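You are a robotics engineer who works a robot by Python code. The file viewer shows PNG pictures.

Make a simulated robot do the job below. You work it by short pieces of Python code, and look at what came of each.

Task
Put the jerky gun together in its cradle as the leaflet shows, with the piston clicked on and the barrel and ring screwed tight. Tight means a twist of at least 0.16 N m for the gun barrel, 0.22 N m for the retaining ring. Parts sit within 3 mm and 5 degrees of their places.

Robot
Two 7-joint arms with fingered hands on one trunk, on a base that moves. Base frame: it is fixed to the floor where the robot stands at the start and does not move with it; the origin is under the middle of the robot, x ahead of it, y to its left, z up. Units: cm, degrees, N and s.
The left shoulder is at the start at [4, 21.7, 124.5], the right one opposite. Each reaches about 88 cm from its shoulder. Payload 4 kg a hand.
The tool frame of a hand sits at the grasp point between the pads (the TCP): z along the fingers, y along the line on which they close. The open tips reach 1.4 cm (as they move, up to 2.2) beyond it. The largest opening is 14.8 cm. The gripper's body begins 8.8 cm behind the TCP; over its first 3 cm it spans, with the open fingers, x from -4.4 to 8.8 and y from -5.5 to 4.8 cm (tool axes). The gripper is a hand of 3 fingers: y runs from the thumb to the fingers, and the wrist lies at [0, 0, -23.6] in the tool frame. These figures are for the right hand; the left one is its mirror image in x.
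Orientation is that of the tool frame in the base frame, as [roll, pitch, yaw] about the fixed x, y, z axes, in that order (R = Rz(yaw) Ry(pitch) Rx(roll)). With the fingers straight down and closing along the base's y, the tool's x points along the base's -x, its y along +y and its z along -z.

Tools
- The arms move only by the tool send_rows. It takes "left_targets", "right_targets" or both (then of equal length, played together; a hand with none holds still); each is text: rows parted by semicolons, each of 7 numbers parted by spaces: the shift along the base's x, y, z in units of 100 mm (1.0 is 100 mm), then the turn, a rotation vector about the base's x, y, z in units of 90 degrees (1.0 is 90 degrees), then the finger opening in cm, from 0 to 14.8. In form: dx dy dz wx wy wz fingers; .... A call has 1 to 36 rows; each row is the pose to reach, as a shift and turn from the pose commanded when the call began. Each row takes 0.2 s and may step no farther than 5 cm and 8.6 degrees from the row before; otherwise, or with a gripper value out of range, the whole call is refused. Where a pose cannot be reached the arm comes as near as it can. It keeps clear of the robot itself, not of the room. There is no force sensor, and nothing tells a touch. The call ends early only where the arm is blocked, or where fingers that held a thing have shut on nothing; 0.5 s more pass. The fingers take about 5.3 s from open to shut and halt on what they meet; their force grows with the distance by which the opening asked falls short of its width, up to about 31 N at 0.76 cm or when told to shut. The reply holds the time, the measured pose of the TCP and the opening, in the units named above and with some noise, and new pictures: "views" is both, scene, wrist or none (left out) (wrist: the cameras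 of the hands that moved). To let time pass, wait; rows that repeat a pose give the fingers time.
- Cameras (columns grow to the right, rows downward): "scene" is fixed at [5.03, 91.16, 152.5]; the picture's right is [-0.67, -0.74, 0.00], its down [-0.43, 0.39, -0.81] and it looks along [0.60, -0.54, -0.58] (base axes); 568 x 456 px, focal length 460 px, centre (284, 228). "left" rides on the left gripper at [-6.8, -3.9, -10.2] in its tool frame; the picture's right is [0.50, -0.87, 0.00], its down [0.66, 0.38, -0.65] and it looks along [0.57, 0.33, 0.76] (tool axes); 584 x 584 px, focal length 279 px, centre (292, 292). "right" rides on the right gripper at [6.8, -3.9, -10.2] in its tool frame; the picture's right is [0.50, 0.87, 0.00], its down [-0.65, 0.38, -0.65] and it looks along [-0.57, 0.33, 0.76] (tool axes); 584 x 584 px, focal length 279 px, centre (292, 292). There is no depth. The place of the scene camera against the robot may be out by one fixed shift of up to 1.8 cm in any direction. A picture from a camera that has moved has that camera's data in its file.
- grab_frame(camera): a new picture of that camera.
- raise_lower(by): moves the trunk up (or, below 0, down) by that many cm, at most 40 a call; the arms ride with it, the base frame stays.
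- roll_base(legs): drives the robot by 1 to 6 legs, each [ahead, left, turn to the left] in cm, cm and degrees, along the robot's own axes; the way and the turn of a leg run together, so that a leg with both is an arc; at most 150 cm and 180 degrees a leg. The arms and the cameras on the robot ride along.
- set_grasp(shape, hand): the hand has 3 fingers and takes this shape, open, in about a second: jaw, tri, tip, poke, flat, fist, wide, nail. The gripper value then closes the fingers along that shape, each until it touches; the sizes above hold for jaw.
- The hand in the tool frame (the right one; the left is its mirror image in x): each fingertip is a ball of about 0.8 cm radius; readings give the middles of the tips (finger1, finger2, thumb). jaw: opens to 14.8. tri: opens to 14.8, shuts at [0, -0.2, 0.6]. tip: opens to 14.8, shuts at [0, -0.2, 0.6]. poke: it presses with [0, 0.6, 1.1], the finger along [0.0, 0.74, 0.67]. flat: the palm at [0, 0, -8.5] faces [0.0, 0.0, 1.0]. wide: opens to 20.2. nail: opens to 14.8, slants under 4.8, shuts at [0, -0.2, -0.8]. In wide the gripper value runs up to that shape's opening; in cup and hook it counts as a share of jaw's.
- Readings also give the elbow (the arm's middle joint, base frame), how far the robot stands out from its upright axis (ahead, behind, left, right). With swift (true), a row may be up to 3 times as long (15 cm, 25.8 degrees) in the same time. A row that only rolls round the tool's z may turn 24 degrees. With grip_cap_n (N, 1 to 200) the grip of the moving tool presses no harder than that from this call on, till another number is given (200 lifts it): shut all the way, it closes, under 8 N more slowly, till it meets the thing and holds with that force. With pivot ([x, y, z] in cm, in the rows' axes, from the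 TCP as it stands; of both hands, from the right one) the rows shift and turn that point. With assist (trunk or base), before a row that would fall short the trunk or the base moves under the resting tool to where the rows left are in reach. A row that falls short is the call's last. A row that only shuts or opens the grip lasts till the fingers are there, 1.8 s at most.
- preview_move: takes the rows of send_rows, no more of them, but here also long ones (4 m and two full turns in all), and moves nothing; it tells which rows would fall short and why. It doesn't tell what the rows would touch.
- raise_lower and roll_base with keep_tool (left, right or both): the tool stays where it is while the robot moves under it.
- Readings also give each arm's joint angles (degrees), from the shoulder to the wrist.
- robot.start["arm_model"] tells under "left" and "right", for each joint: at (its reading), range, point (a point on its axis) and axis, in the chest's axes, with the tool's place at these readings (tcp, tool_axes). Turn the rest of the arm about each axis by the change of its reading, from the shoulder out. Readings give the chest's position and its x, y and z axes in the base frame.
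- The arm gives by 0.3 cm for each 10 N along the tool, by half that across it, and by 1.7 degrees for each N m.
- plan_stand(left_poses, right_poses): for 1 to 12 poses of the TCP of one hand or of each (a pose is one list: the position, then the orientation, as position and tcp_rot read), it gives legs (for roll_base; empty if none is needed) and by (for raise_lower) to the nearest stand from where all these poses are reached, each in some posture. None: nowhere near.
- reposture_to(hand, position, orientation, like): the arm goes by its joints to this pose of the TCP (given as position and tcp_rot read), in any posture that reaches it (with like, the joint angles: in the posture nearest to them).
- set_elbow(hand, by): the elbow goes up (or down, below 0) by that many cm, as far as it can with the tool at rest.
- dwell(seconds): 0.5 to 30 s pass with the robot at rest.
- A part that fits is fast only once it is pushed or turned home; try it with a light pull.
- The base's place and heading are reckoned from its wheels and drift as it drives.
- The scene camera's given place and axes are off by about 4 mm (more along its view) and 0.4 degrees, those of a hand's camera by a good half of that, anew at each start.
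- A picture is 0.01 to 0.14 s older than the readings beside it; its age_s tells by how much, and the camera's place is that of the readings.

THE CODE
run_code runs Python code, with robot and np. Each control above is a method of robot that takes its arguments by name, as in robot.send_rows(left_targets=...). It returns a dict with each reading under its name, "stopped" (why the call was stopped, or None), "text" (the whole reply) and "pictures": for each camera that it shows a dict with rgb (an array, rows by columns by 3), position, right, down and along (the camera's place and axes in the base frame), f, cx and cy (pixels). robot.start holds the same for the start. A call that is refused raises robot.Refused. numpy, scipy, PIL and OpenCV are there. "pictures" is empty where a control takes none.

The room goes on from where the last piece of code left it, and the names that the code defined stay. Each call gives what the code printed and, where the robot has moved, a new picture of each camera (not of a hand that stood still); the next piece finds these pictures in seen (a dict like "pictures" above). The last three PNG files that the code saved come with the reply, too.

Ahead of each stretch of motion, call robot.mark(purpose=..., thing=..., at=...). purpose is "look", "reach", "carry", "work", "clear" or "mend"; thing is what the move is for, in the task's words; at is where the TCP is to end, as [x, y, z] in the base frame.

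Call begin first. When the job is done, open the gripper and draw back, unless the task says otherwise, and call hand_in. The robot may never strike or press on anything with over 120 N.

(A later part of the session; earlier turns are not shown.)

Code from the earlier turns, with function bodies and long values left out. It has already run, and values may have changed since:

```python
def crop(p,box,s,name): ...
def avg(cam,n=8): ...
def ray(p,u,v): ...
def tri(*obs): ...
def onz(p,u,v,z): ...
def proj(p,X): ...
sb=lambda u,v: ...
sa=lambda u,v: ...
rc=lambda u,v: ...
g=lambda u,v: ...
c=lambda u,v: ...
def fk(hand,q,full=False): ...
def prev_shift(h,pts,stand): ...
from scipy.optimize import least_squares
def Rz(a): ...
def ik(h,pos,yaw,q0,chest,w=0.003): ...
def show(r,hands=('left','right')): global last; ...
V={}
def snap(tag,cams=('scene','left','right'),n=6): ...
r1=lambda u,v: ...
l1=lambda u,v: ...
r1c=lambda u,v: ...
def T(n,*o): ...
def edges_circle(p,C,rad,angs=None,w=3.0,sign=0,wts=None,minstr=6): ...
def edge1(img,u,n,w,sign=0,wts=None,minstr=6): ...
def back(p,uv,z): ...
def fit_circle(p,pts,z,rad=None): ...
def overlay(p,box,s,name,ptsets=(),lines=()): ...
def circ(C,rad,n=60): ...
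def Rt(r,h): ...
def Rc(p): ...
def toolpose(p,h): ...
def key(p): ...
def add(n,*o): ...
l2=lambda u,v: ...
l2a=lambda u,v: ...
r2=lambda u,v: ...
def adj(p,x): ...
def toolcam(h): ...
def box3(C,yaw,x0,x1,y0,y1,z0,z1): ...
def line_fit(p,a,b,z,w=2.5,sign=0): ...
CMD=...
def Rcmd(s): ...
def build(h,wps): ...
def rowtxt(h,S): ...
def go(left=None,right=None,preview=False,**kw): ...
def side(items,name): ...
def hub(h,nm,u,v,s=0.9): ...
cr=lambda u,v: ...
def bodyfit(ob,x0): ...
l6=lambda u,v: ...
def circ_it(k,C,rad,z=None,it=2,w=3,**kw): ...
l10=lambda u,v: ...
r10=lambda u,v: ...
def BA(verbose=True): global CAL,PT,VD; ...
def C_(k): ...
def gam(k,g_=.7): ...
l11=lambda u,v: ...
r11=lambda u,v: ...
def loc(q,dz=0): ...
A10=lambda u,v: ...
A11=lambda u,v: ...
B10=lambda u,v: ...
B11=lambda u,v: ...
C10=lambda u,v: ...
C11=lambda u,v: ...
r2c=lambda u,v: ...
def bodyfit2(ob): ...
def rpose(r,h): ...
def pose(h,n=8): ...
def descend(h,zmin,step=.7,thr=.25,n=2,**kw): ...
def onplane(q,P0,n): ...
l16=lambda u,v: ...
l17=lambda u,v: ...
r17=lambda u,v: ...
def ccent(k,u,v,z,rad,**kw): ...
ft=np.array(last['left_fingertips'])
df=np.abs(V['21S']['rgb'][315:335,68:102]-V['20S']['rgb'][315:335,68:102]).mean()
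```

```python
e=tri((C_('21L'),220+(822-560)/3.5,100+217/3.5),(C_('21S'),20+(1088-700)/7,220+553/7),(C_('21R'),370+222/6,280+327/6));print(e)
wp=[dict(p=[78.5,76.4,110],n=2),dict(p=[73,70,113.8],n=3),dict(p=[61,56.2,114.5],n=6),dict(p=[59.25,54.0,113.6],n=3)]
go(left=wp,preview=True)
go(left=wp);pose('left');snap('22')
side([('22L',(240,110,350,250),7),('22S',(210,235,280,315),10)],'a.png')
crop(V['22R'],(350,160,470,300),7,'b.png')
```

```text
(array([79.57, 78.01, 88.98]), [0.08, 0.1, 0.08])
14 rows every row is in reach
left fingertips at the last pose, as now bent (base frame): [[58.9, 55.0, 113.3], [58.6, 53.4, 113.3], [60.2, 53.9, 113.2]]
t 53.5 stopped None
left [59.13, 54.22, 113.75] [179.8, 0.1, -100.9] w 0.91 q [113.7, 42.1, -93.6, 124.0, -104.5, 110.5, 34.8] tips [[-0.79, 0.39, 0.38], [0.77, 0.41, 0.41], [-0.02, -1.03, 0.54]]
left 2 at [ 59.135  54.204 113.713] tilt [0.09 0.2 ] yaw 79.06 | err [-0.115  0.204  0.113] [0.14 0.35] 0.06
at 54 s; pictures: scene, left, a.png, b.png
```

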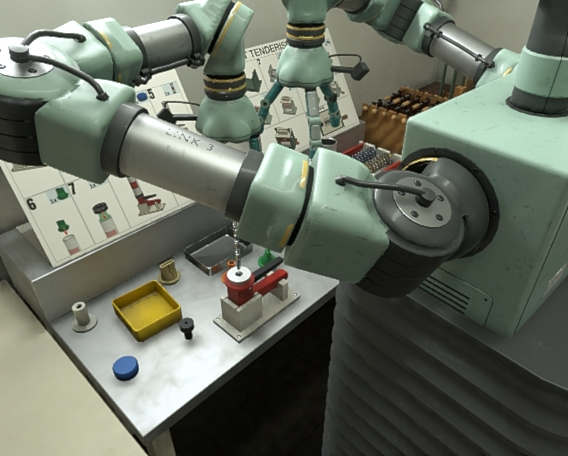

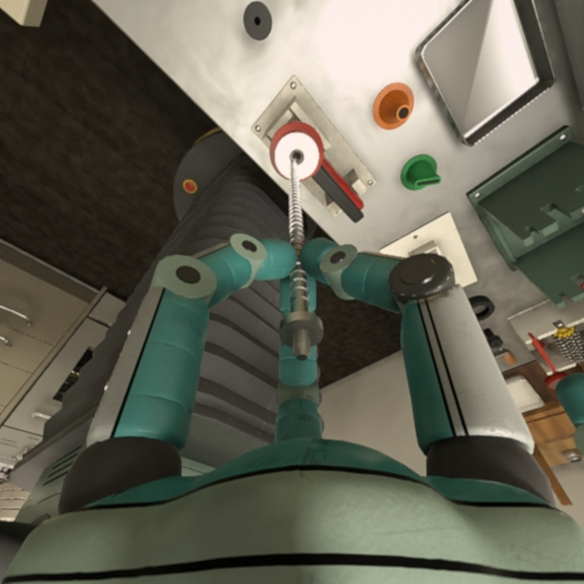

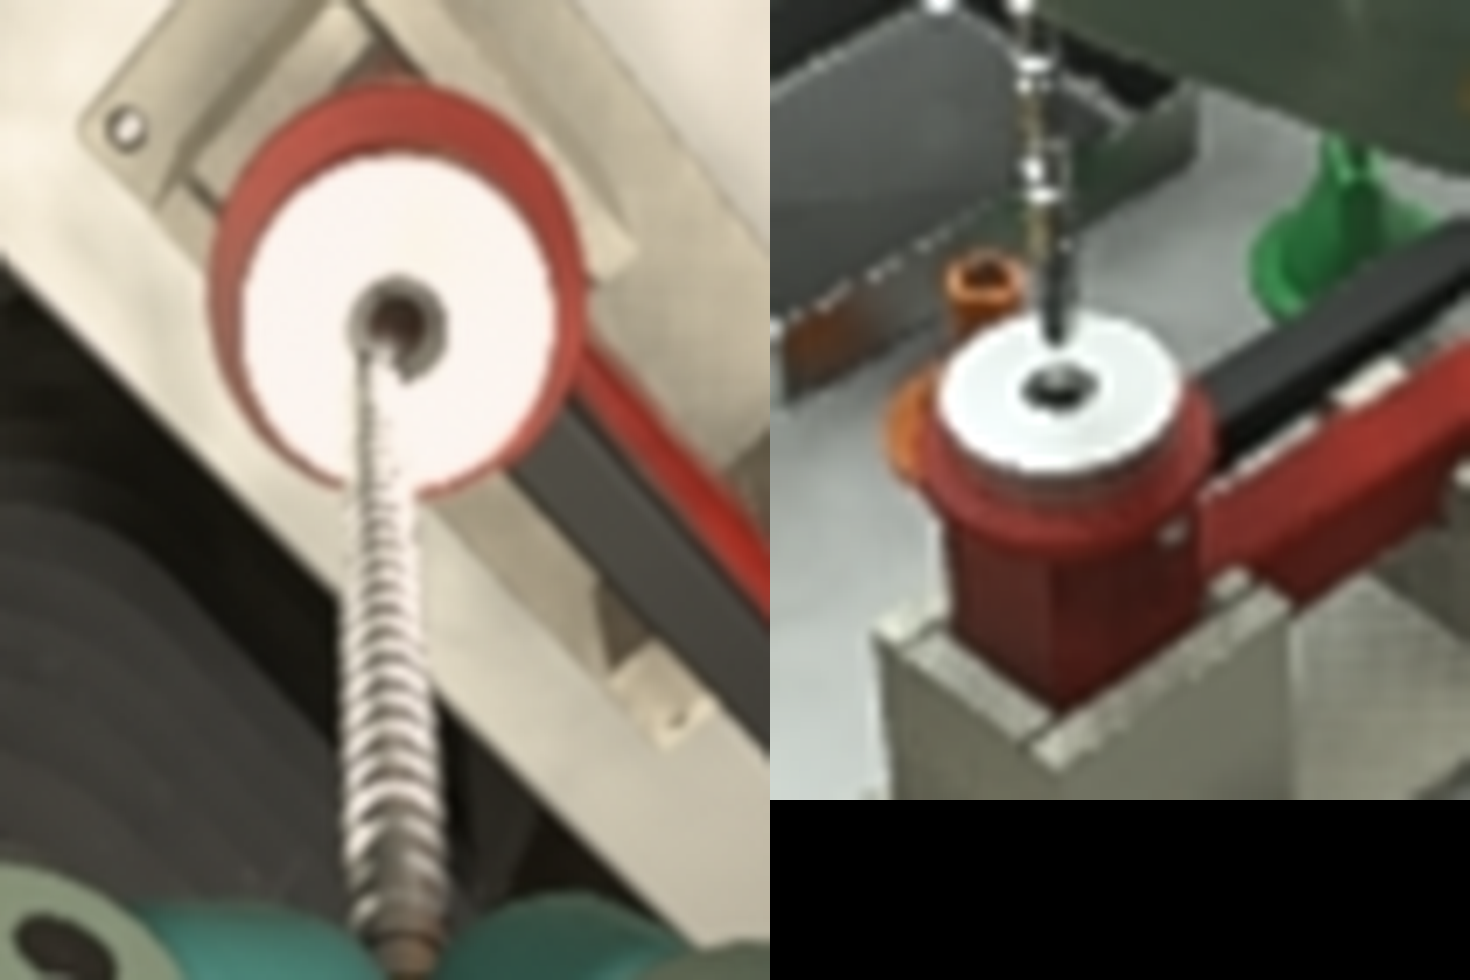

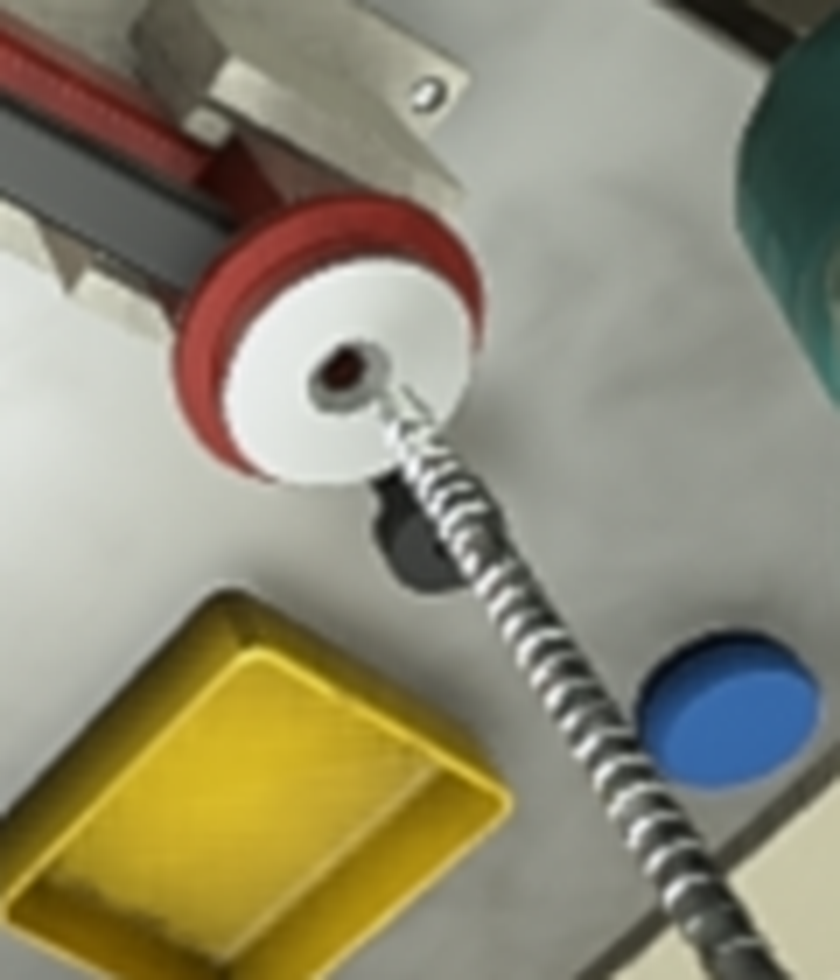

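```python
H=PT['hole'].copy()
def anchored(k,uv,X):
    p=dict(C_(k));q=proj(p,X);p['cx']=p['cx']+uv[0]-q[0];p['cy']=p['cy']+uv[1]-q[1];print(k,'shift',np.round(np.array(uv)-q,2));return p
def axisfit(obs,z0,z1):
    # obs: (cam,u,v) points on the image centre line
    def f(x):
        r=[]
        for p,u,v in obs:
            a,b=proj(p,[x[0],x[1],z0]),proj(p,[x[2],x[3],z1]);t=(b-a)/np.linalg.norm(b-a);r.append((u-a[0])*t[1]-(v-a[1])*t[0])
        return r
    s=least_squares(f,[H[0],H[1],H[0],H[1]]);print('res',np.round(s.fun,1));return s.x[:2]-H[:2],s.x[2:]-H[:2]
a=lambda u,v:(240+u/7,110+v/7);b=lambda u,v:(210+(u-770)/10,235+v/10);d=lambda u,v:(350+u/7,160+v/7)
pl=anchored('22L',a(398,329),H);ps=anchored('22S',b(1061,389),H);pr=anchored('22R',d(349,377),H)
print(axisfit([(pl,*a(381,365)),(pl,*a(386,600)),(pl,*a(396,860)),(ps,*b(1056,330)),(ps,*b(1034,60)),(pr,*d(402,410)),(pr,*d(542,650)),(pr,*d(722,945))],95.8,112))
print(tri((pl,*a(381,352)),(ps,*b(1056,340)),(pr,*d(394,397)))[0]-H)
```

```text
22L shift [ 0.79 -0.55]
22S shift [-0.01  0.26]
22R shift [-0.33  0.49]
res [ 0.7  0.  -0.   0.5 -0.1  0.9  0.  -0.1]
(array([-0.31053134,  0.11343546]), array([0.13819805, 0.3543694 ]))
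[-0.24000985  0.18848797  1.36219057]
at 54 s; pictures: none, as the robot has not moved
```

```python
t=CMD['left']['tilt']
go(left=[dict(d=[.01,-.12,-.7],tilt=t+[-.12,-.8],n=2),dict(d=[0,0,-1.6],n=5)]);pose('left');snap('23')
side([('23L',(240,110,350,250),7),('23S',(210,235,280,315),10)],'a.png')
crop(V['23R'],(350,160,470,300),7,'b.png')
side([('22L',(260,230,340,380),5),('23L',(260,230,340,380),5)],'c.png')
```

```text
t 55.4 stopped None
left [59.19, 53.96, 111.3] [-179.1, 0.3, -100.9] w 0.89 q [110.8, 42.3, -94.3, 126.4, -107.5, 107.8, 38.1] tips [[-0.9, 0.36, 0.36], [0.77, 0.41, 0.41], [-0.02, -1.03, 0.54]]
left 2 at [ 59.229  53.953 111.294] tilt [ 0.1  -0.95] yaw 79.10 | err [-0.031  0.073 -0.006] [0.27 0.  ] 0.10
at 55 s; pictures: scene, left, a.png, b.png, c.png
```

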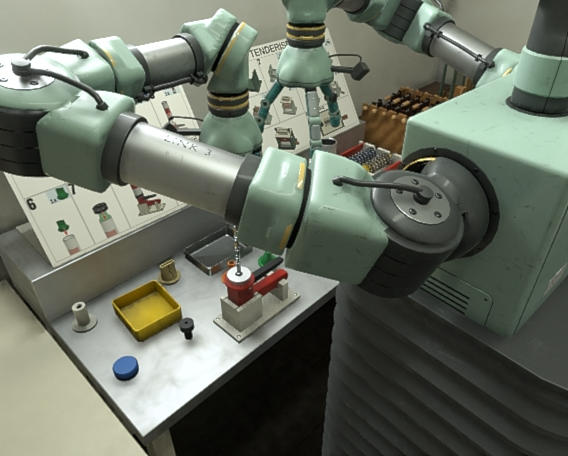

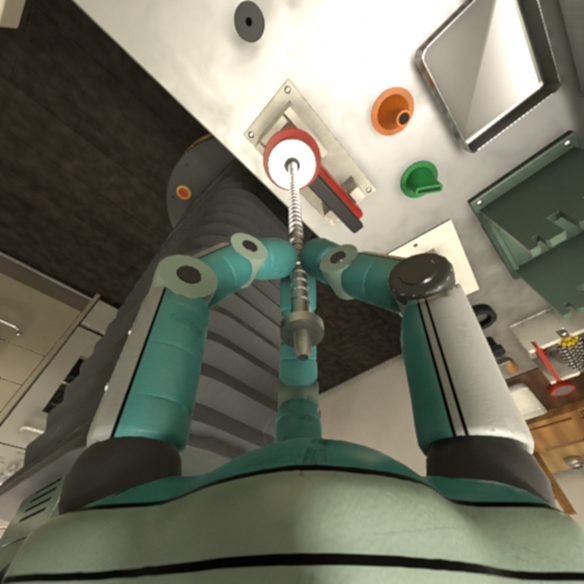

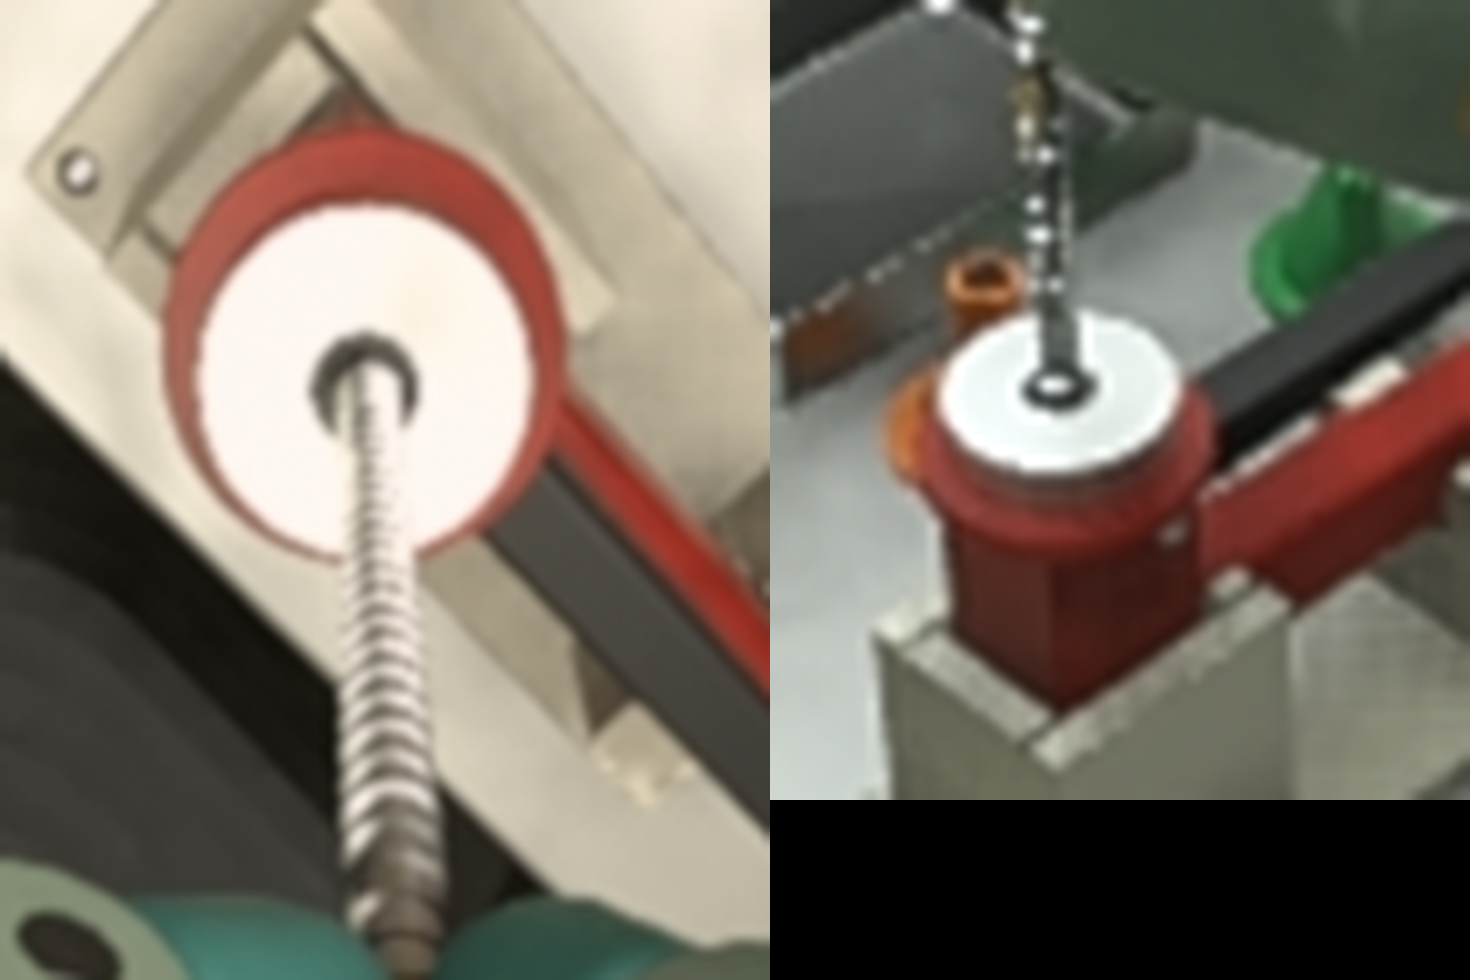

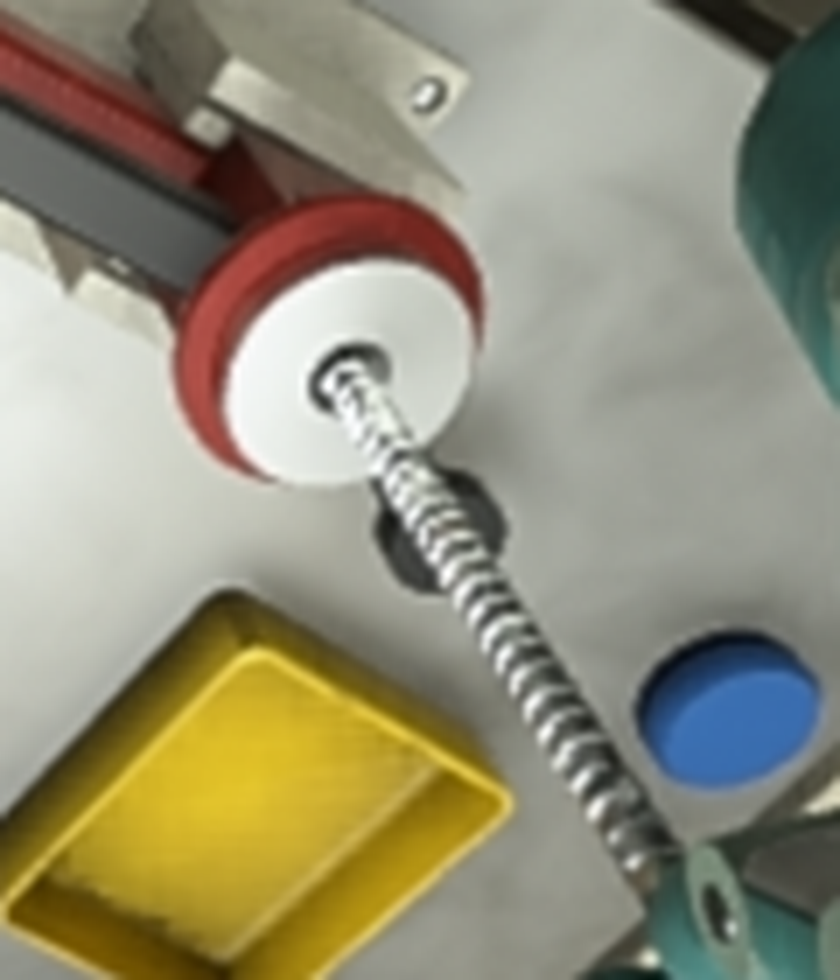

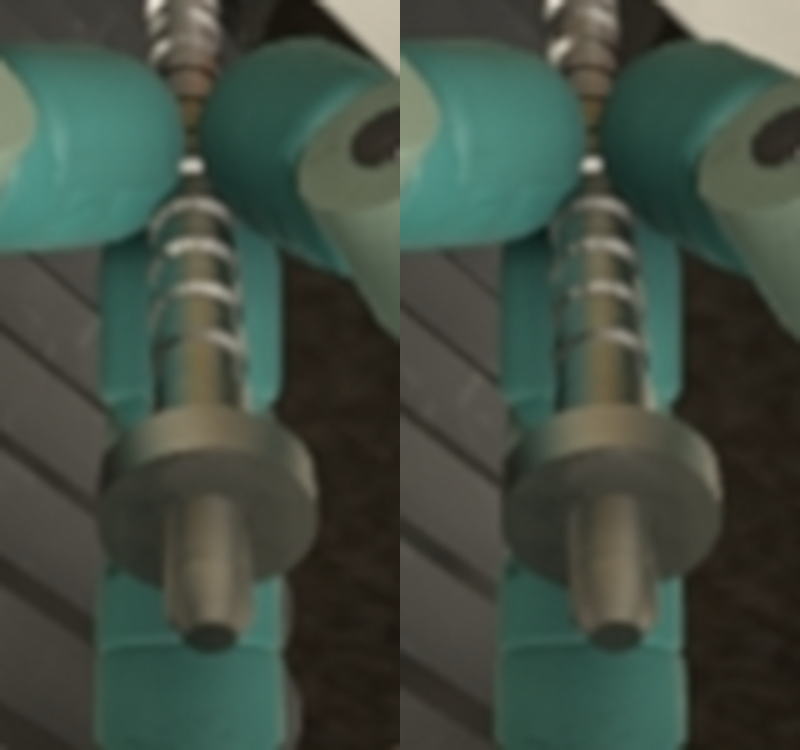

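```python
import cv2
def shift(k0,k1,box,m=14):
    A=V[k0]['rgb'].astype(np.float32)[box[1]:box[3],box[0]:box[2]];Bq=V[k1]['rgb'].astype(np.float32)[box[1]-m:box[3]+m,box[0]-m:box[2]+m]
    R=cv2.matchTemplate(Bq,A,cv2.TM_CCOEFF_NORMED);j,i=np.unravel_index(R.argmax(),R.shape)
    sp=lambda a,b,c:.5*(a-c)/(a-2*b+c)
    dx=sp(*R[j,i-1:i+2]) if 0<i<2*m else 0;dy=sp(*R[j-1:j+2,i]) if 0<j<2*m else 0
    return round(float(i-m+dx),2),round(float(j-m+dy),2),round(float(R.max()),2)
robot.mark(purpose='work',thing='rod',at=[59.15,54.09,100.4])
for z,n in [(107.5,6),(103.6,6),(101.2,4),(100.4,2),(100.0,2)]:
    go(left=[dict(p=[59.2,53.98,z],n=n)]);p,t,y=pose('left');snap('24',('left',),3);s=shift('23L','24L',(284,308,322,362));print(s)
    if p[2]-z>.25 or abs(s[1])>2: break
snap('24')
side([('23L',(240,150,350,380),4),('24L',(240,150,350,380),4)],'c.png')
side([('24R',(350,140,470,300),6),('24S',(210,235,280,335),9)],'b.png')
```

```text
t 57.0 stopped None
left [59.21, 53.99, 107.56] [-179.1, 0.3, -100.9] w 0.89 q [106.2, 42.6, -96.2, 128.6, -111.8, 104.6, 41.3] tips [[-0.9, 0.36, 0.36], [0.77, 0.41, 0.41], [-0.02, -1.03, 0.54]]
left 2 at [ 59.198  54.093 107.537] tilt [ 0.09 -0.93] yaw 79.08 | err [-0.002  0.113  0.037] [0.26 0.02] 0.08
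(-0.54, -0.1, 0.95)
t 58.8 stopped None
left [59.1, 54.08, 103.71] [-179.1, 0.3, -100.9] w 0.91 q [101.4, 42.7, -98.5, 129.8, -116.7, 101.5, 44.0] tips [[-0.81, 0.56, 0.38], [0.77, 0.41, 0.41], [-0.02, -1.03, 0.54]]
left 2 at [ 59.057  54.078 103.612] tilt [ 0.13 -0.94] yaw 79.10 | err [-0.143  0.098  0.012] [0.3  0.01] 0.10
(0.56, 0.68, 0.94)
t 60.1 stopped None
left [59.17, 53.96, 101.22] [-179.2, 0.3, -100.9] w 0.9 q [98.4, 42.4, -99.9, 129.8, -119.7, 99.7, 45.4] tips [[-0.81, 0.56, 0.38], [0.77, 0.41, 0.41], [-0.02, -1.03, 0.54]]
left 2 at [ 59.132  54.017 101.136] tilt [ 0.08 -0.86] yaw 79.06 | err [-0.068  0.037 -0.064] [0.25 0.09] 0.06
(-0.11, 0.43, 0.93)
t 61.0 stopped None
left [59.17, 53.93, 100.57] [-179.0, 0.2, -100.9] w 0.91 q [97.6, 42.5, -100.3, 129.9, -120.7, 99.2, 45.7] tips [[-0.81, 0.56, 0.38], [0.77, 0.41, 0.41], [-0.02, -1.03, 0.54]]
left 2 at [ 59.152  53.972 100.566] tilt [ 0.02 -1.  ] yaw 79.02 | err [-0.048 -0.008  0.166] [ 0.19 -0.05] 0.02
(-0.02, 1.52, 0.91)
t 61.8 stopped None
left [59.33, 54.13, 100.49] [-178.9, 0.2, -101.0] w 0.96 q [97.5, 42.6, -100.4, 129.8, -120.9, 99.0, 45.6] tips [[-0.81, 0.56, 0.38], [0.77, 0.41, 0.41], [0.07, -1.0, 0.39]]
left 2 at [ 59.183  54.109 100.453] tilt [-0.03 -1.13] yaw 79.03 | err [-0.017  0.129  0.453] [ 0.14 -0.18] 0.03
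(0.11, 3.28, 0.9)
at 62 s; pictures: scene, left, c.png, b.png
```

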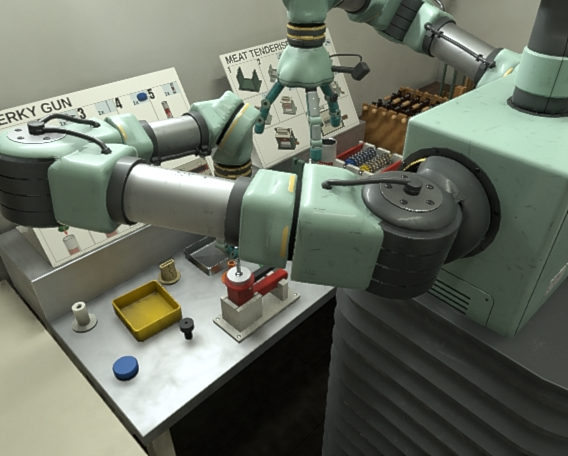

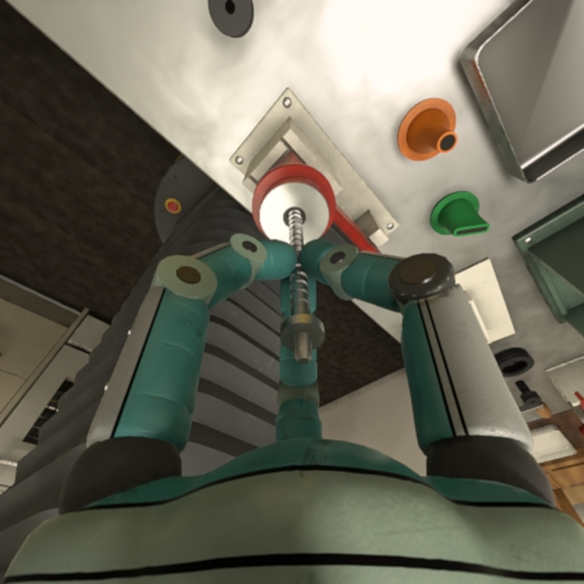

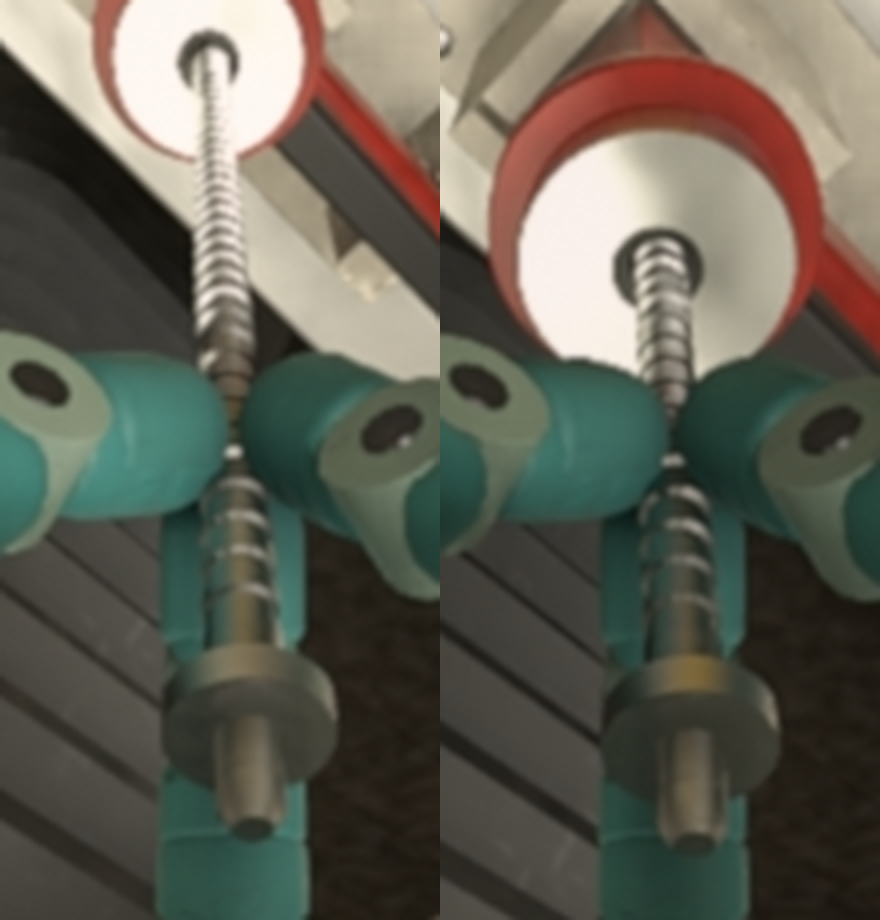

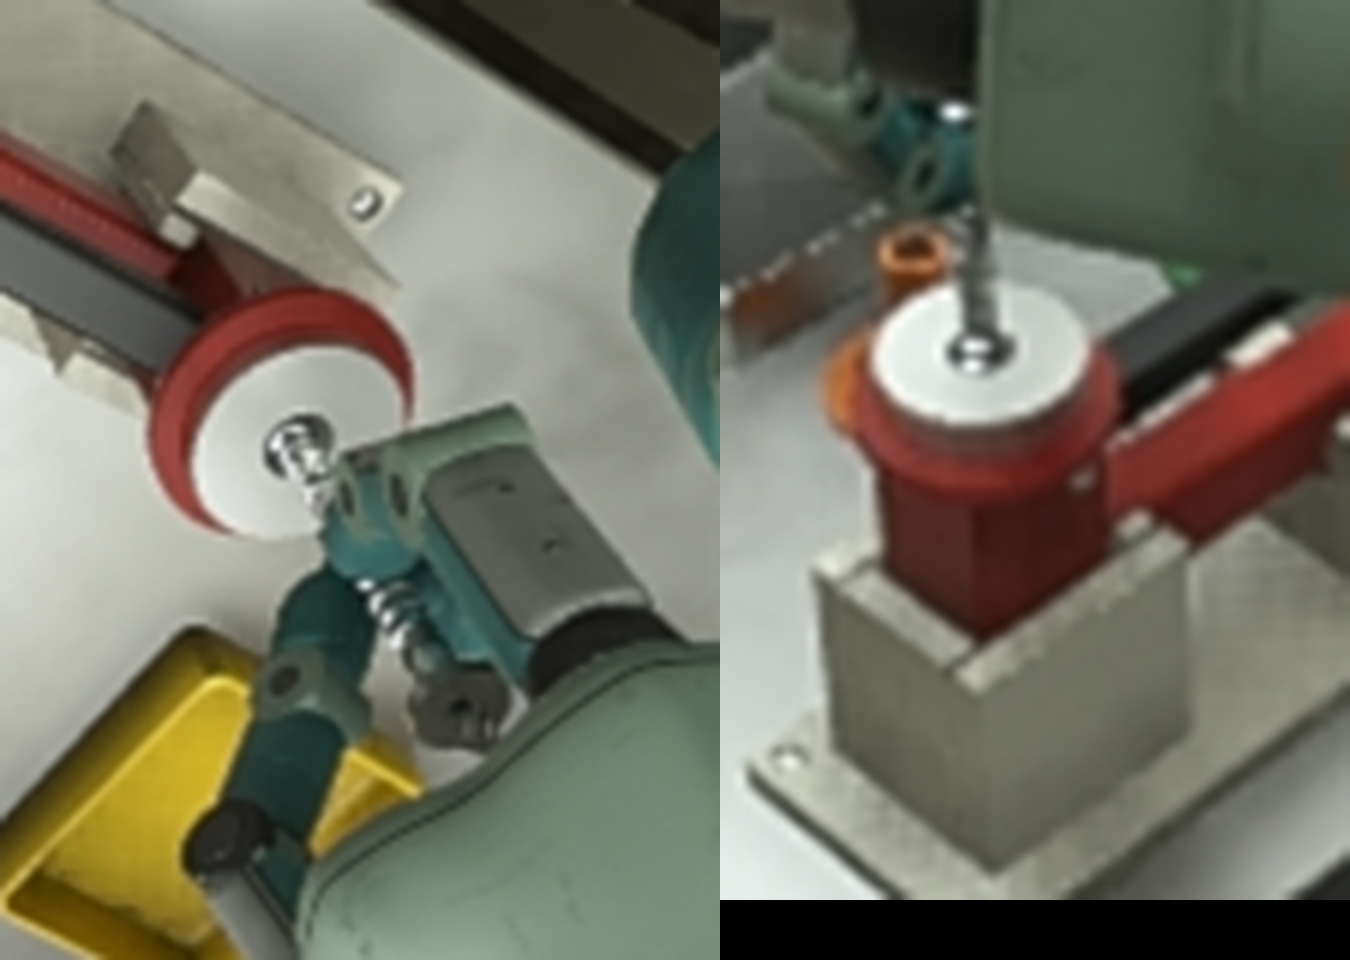

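```python
robot.mark(purpose='clear',thing='rod',at=[59.2,54.05,107.8])
go(left=[dict(z=100.55,n=1),dict(w=3.2,n=6),dict(p=[59.2,54.03,107.8],w=5.2,tilt=[-.15,-.2],n=4)]);pose('left');snap('25')
side([('25L',(240,140,360,300),6),('25R',(350,160,480,320),6)],'a.png')
side([('25S',(105,348,145,388),18),('17R',(436,243,474,281),18)],'b.png')
side([('9L',(325,62,425,162),7),('21L',(188,212,236,260),14)],'c.png')
```

```text
t 65.4 stopped None
left [59.08, 54.22, 107.73] [-179.7, 0.0, -101.0] w 5.33 q [106.8, 42.8, -96.6, 127.9, -110.6, 104.3, 40.5] tips [[-2.94, 1.73, 0.51], [2.86, 1.73, 0.53], [0.02, -3.4, 0.6]]
left 2 at [ 59.099  54.197 107.702] tilt [-0.08 -0.24] yaw 79.04 | err [-0.101  0.167 -0.098] [ 0.07 -0.04] 0.04
at 65 s; pictures: scene, left, a.png, b.png, c.png
```

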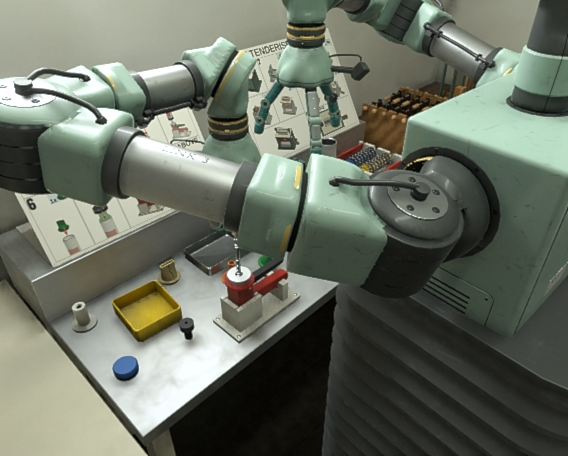

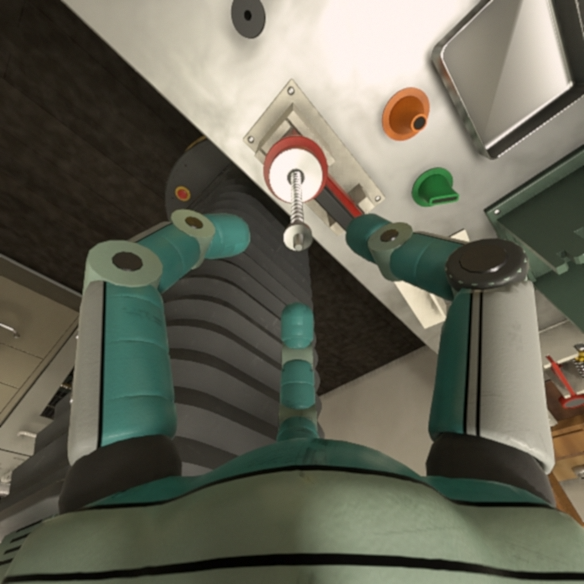

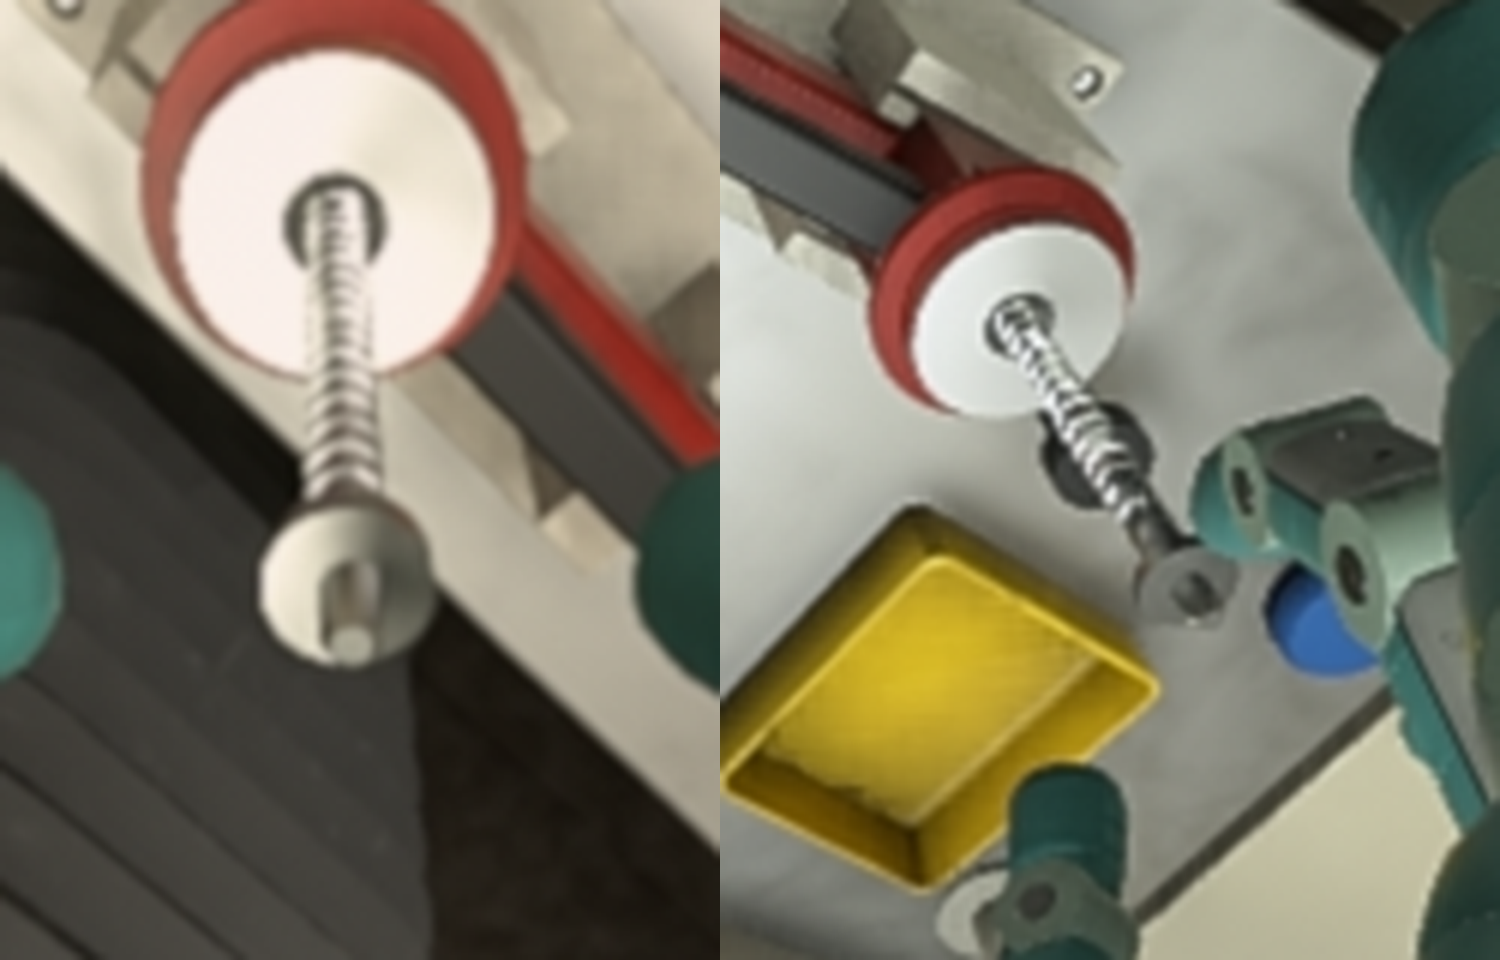

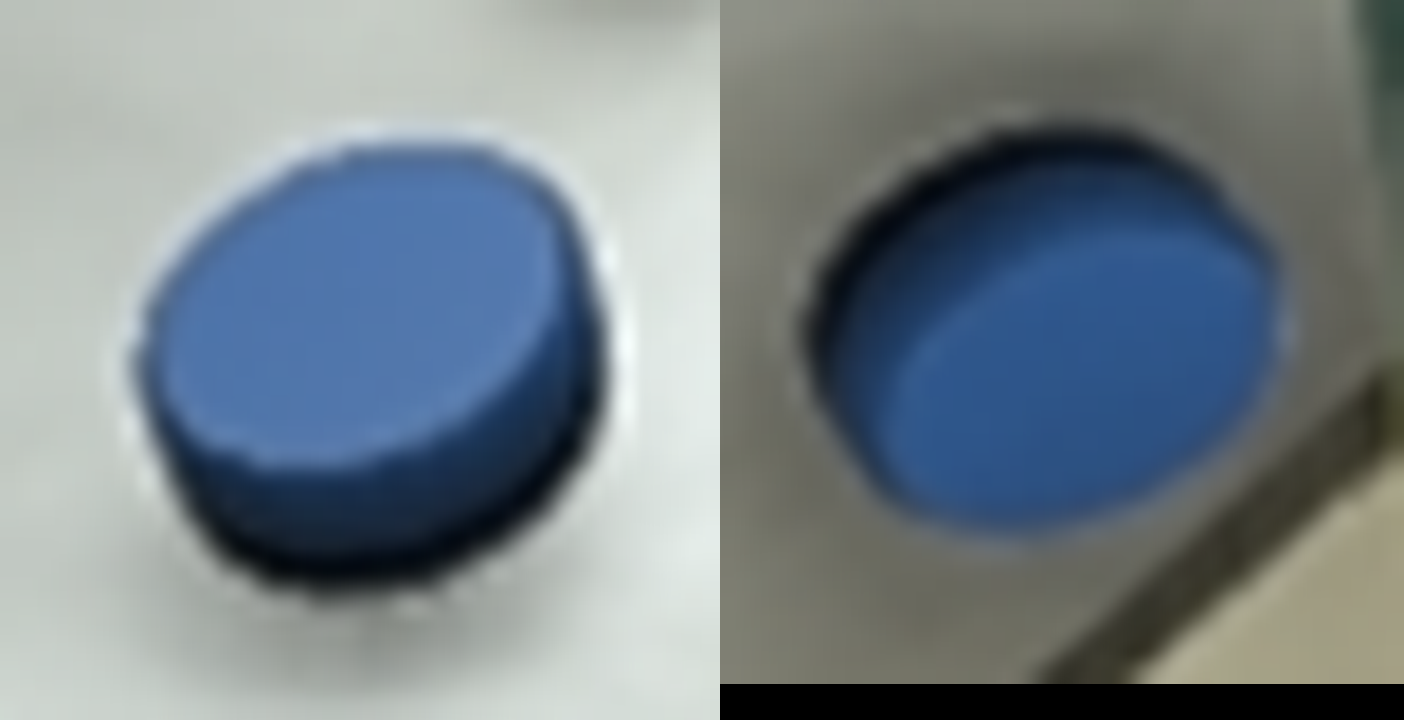

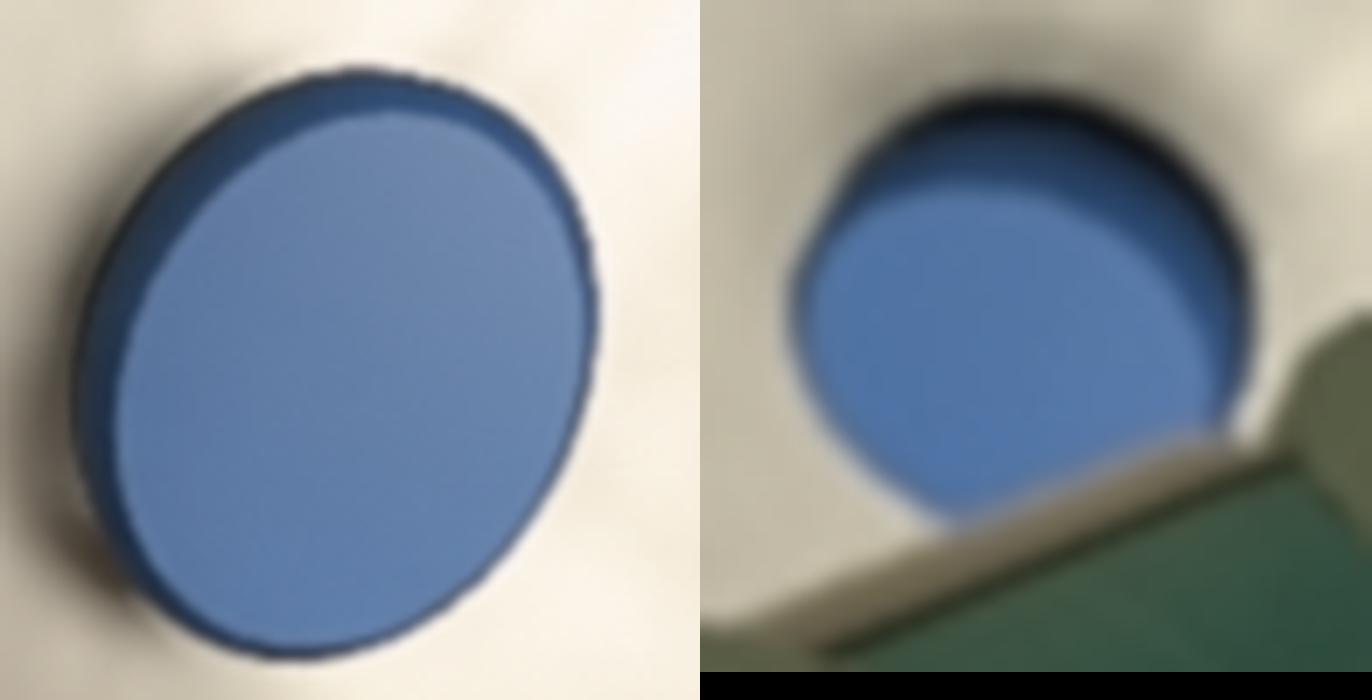

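```python
pc=tri((C_('25S'),105+362/18,348+306/18),(C_('17R'),436+(1084-720)/18,243+380/18),(C_('21L'),188+(1012-700)/14,212+358/14),(C_('9L'),325+350/7,62+388/7));print(pc)
zt=pc[0][2]
for k,uv in [('9L',(325+350/7,62+388/7)),('6L',l6(708,335)),('8L',(382,122))]:
    e,f=circ_it(k,onz(C_(k),*uv,zt),1.9,w=4,sign=-1,wts=[0,.6,.8],minstr=3);print(k,f)
PC=np.array([*f[0][:2],zt])
mod=[circ(PC,1.92),circ(PC-[0,0,.4],2.15),circ(PC-[0,0,2],2.15)]
overlay(V['25S'],(105,348,145,388),18,'a.png',lines=[proj(C_('25S'),m) for m in mod])
overlay(V['17R'],(436,243,474,281),18,'b.png',lines=[proj(C_('17R'),m) for m in mod])
overlay(V['9L'],(325,62,425,162),7,'c.png',lines=[proj(C_('9L'),m) for m in mod])
print('collar',tri((C_('25L'),240+347/6,140+589/6),(C_('25R'),350+(1190-720)/6,160+588/6)),'hole',tri((C_('25L'),240+335/6,140+226/6),(C_('25R'),350+(1020-720)/6,160+323/6)))
```

```text
(array([63.59, 77.04, 83.64]), [0.06, 0.16, 0.04, 0.17])
9L (array([63.684, 76.984,  1.983]), 0.011, 60)
6L (array([63.582, 77.07 ,  1.983]), 0.006, 60)
8L (array([63.538, 77.   ,  1.967]), 0.011, 60)
collar (array([ 59.23,  54.19, 104.42]), [0.02, 0.02]) hole (array([59.21, 54.13, 94.43]), [0.0, 0.0])
at 65 s; pictures: a.png, b.png, c.png
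```

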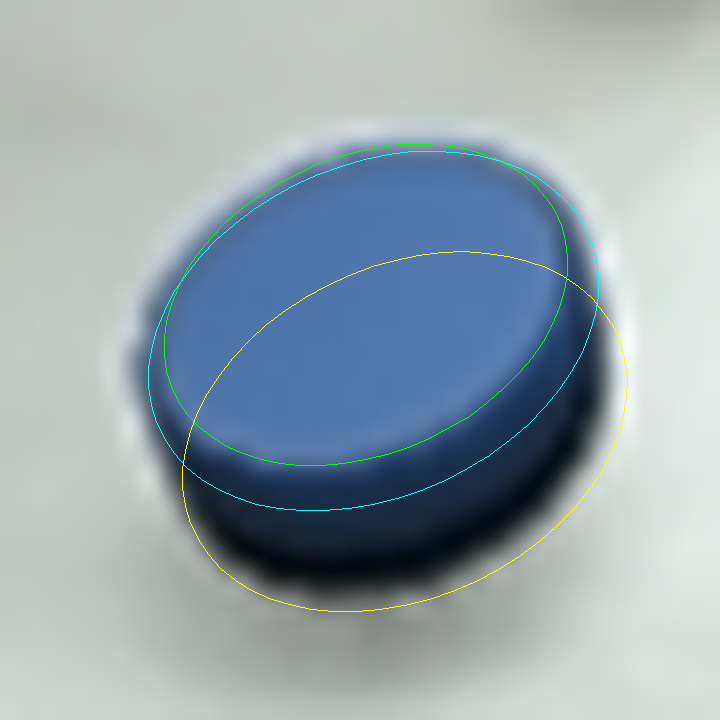

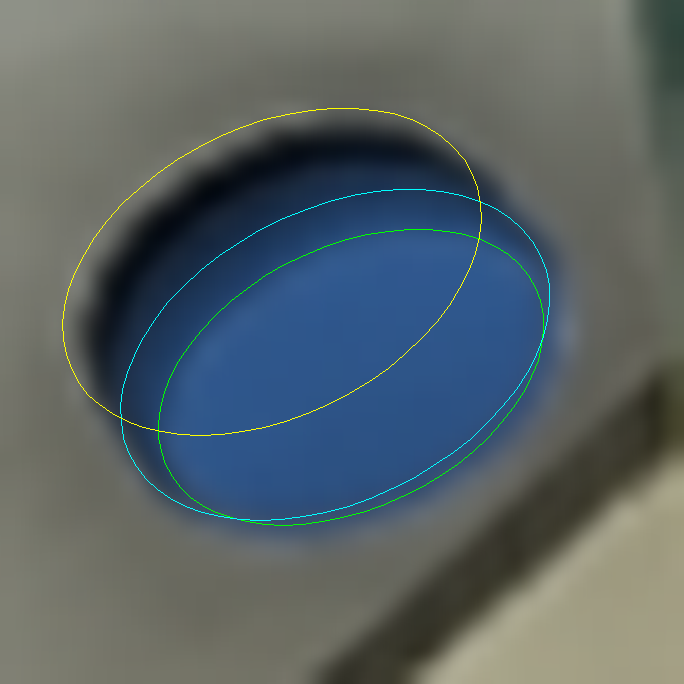

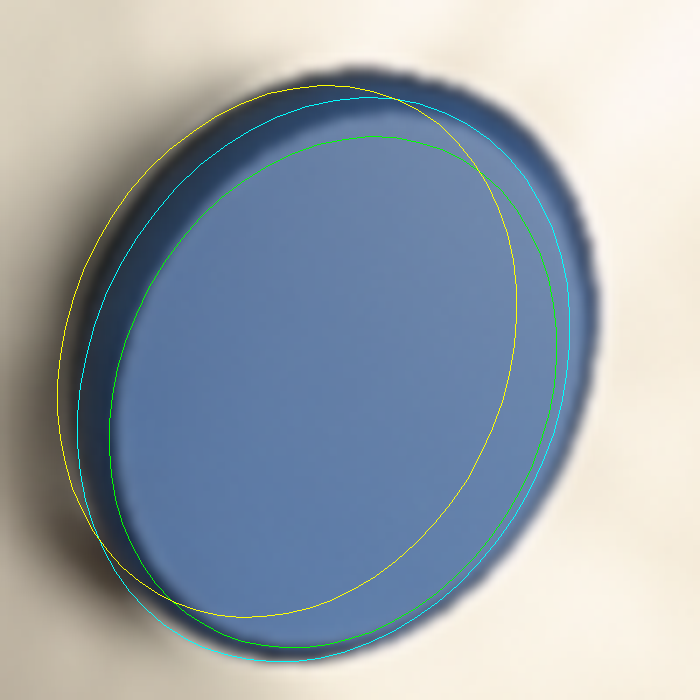

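```python
print('bin corners',[onz(C_('0S'),*sa(*q)[1:],85.0) for q in [(385,528),(562,425),(290,408)]])
robot.mark(purpose='reach',thing='piston',at=[63.6,77.03,83.5])
wp=[dict(p=[60,59.5,107.6],n=2),dict(p=[61.2,65,104],n=2),dict(p=[63.1,74.5,93],w=5.6,n=4),dict(p=[63.6,76.8,88.5],n=2),dict(p=[63.66,76.97,86],n=2)]
go(left=wp,preview=True);go(left=wp);p,t,y=pose('left');snap('26')
e,f=circ_it('26L',[63.6,77.03,83.64],1.98,w=4,sign=-1,wts=[0,.6,.8],minstr=3);print(f, 'rel',f[0][:2]-toolpose(V['26L'],'left')[0][:2])
overlay(V['26L'],(200,150,400,330),5,'a.png',[e])
```

```text
bin corners [array([67.88, 72.3 , 85.  ]), array([68.04, 62.54, 85.  ]), array([78.24, 72.03, 85.  ])]
12 rows every row is in reach
left fingertips at the last pose, as now bent (base frame): [[62.5, 80.2, 85.6], [61.4, 74.5, 85.4], [66.9, 76.4, 85.5]]
t 68.3 stopped None
left [63.57, 77.09, 86.0] [-179.7, 0.0, -101.0] w 5.64 q [85.1, 66.1, -112.2, 104.5, -121.0, 76.0, 8.8] tips [[-3.15, 1.78, 0.54], [3.07, 1.73, 0.49], [0.0, -3.54, 0.57]]
left 2 at [63.5   77.091 85.898] tilt [-0.13 -0.22] yaw 78.98 | err [-0.16   0.121 -0.102] [ 0.02 -0.02] -0.02
(array([63.496, 77.032,  1.92 ]), 0.027, 59) rel [ 0.06650305 -0.05912714]
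at 68 s; pictures: scene, left, a.png
```

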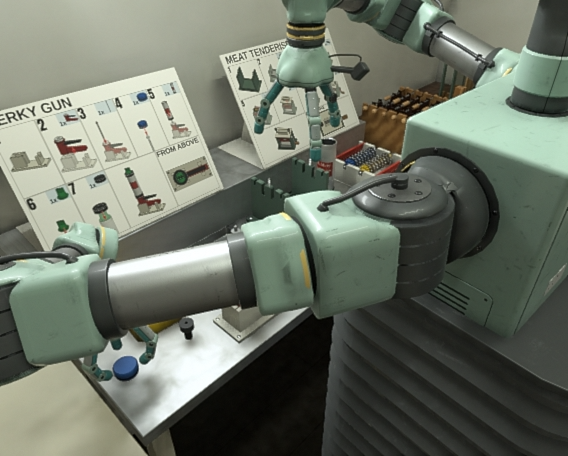

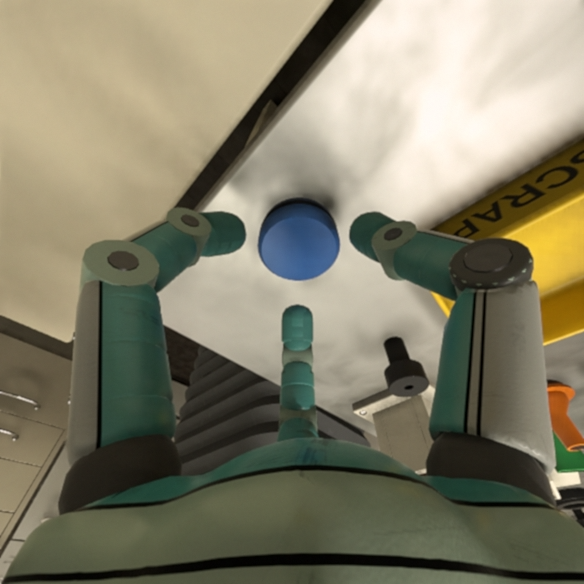

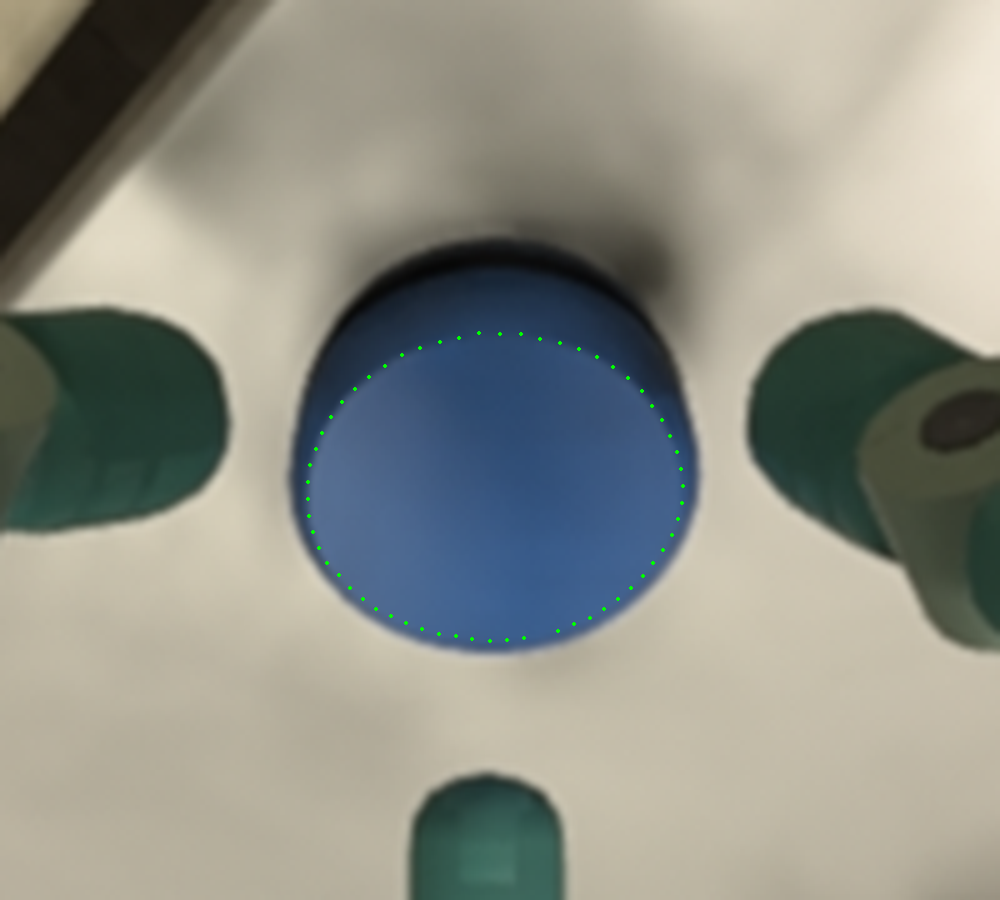

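```python
go(left=[dict(p=[63.7,76.94,83.6],w=5.2,n=4),dict(w=3.5,n=5),dict(n=1)],grip_cap_n=20);pose('left');snap('27')
crop(V['27L'],(200,170,400,350),5,'a.png')
```

```text
t 70.9 stopped None
left [63.69, 77.0, 83.59] [-179.7, 0.0, -101.0] w 4.28 q [81.7, 64.7, -112.0, 102.1, -121.3, 72.7, 10.0] tips [[-2.29, 1.29, 0.41], [2.11, 1.2, 0.42], [0.03, -2.71, 0.53]]
left 2 at [63.673 77.019 83.544] tilt [-0.06 -0.24] yaw 79.02 | err [-0.027  0.079 -0.056] [ 0.09 -0.04] 0.02
at 71 s; pictures: scene, left, a.png
```

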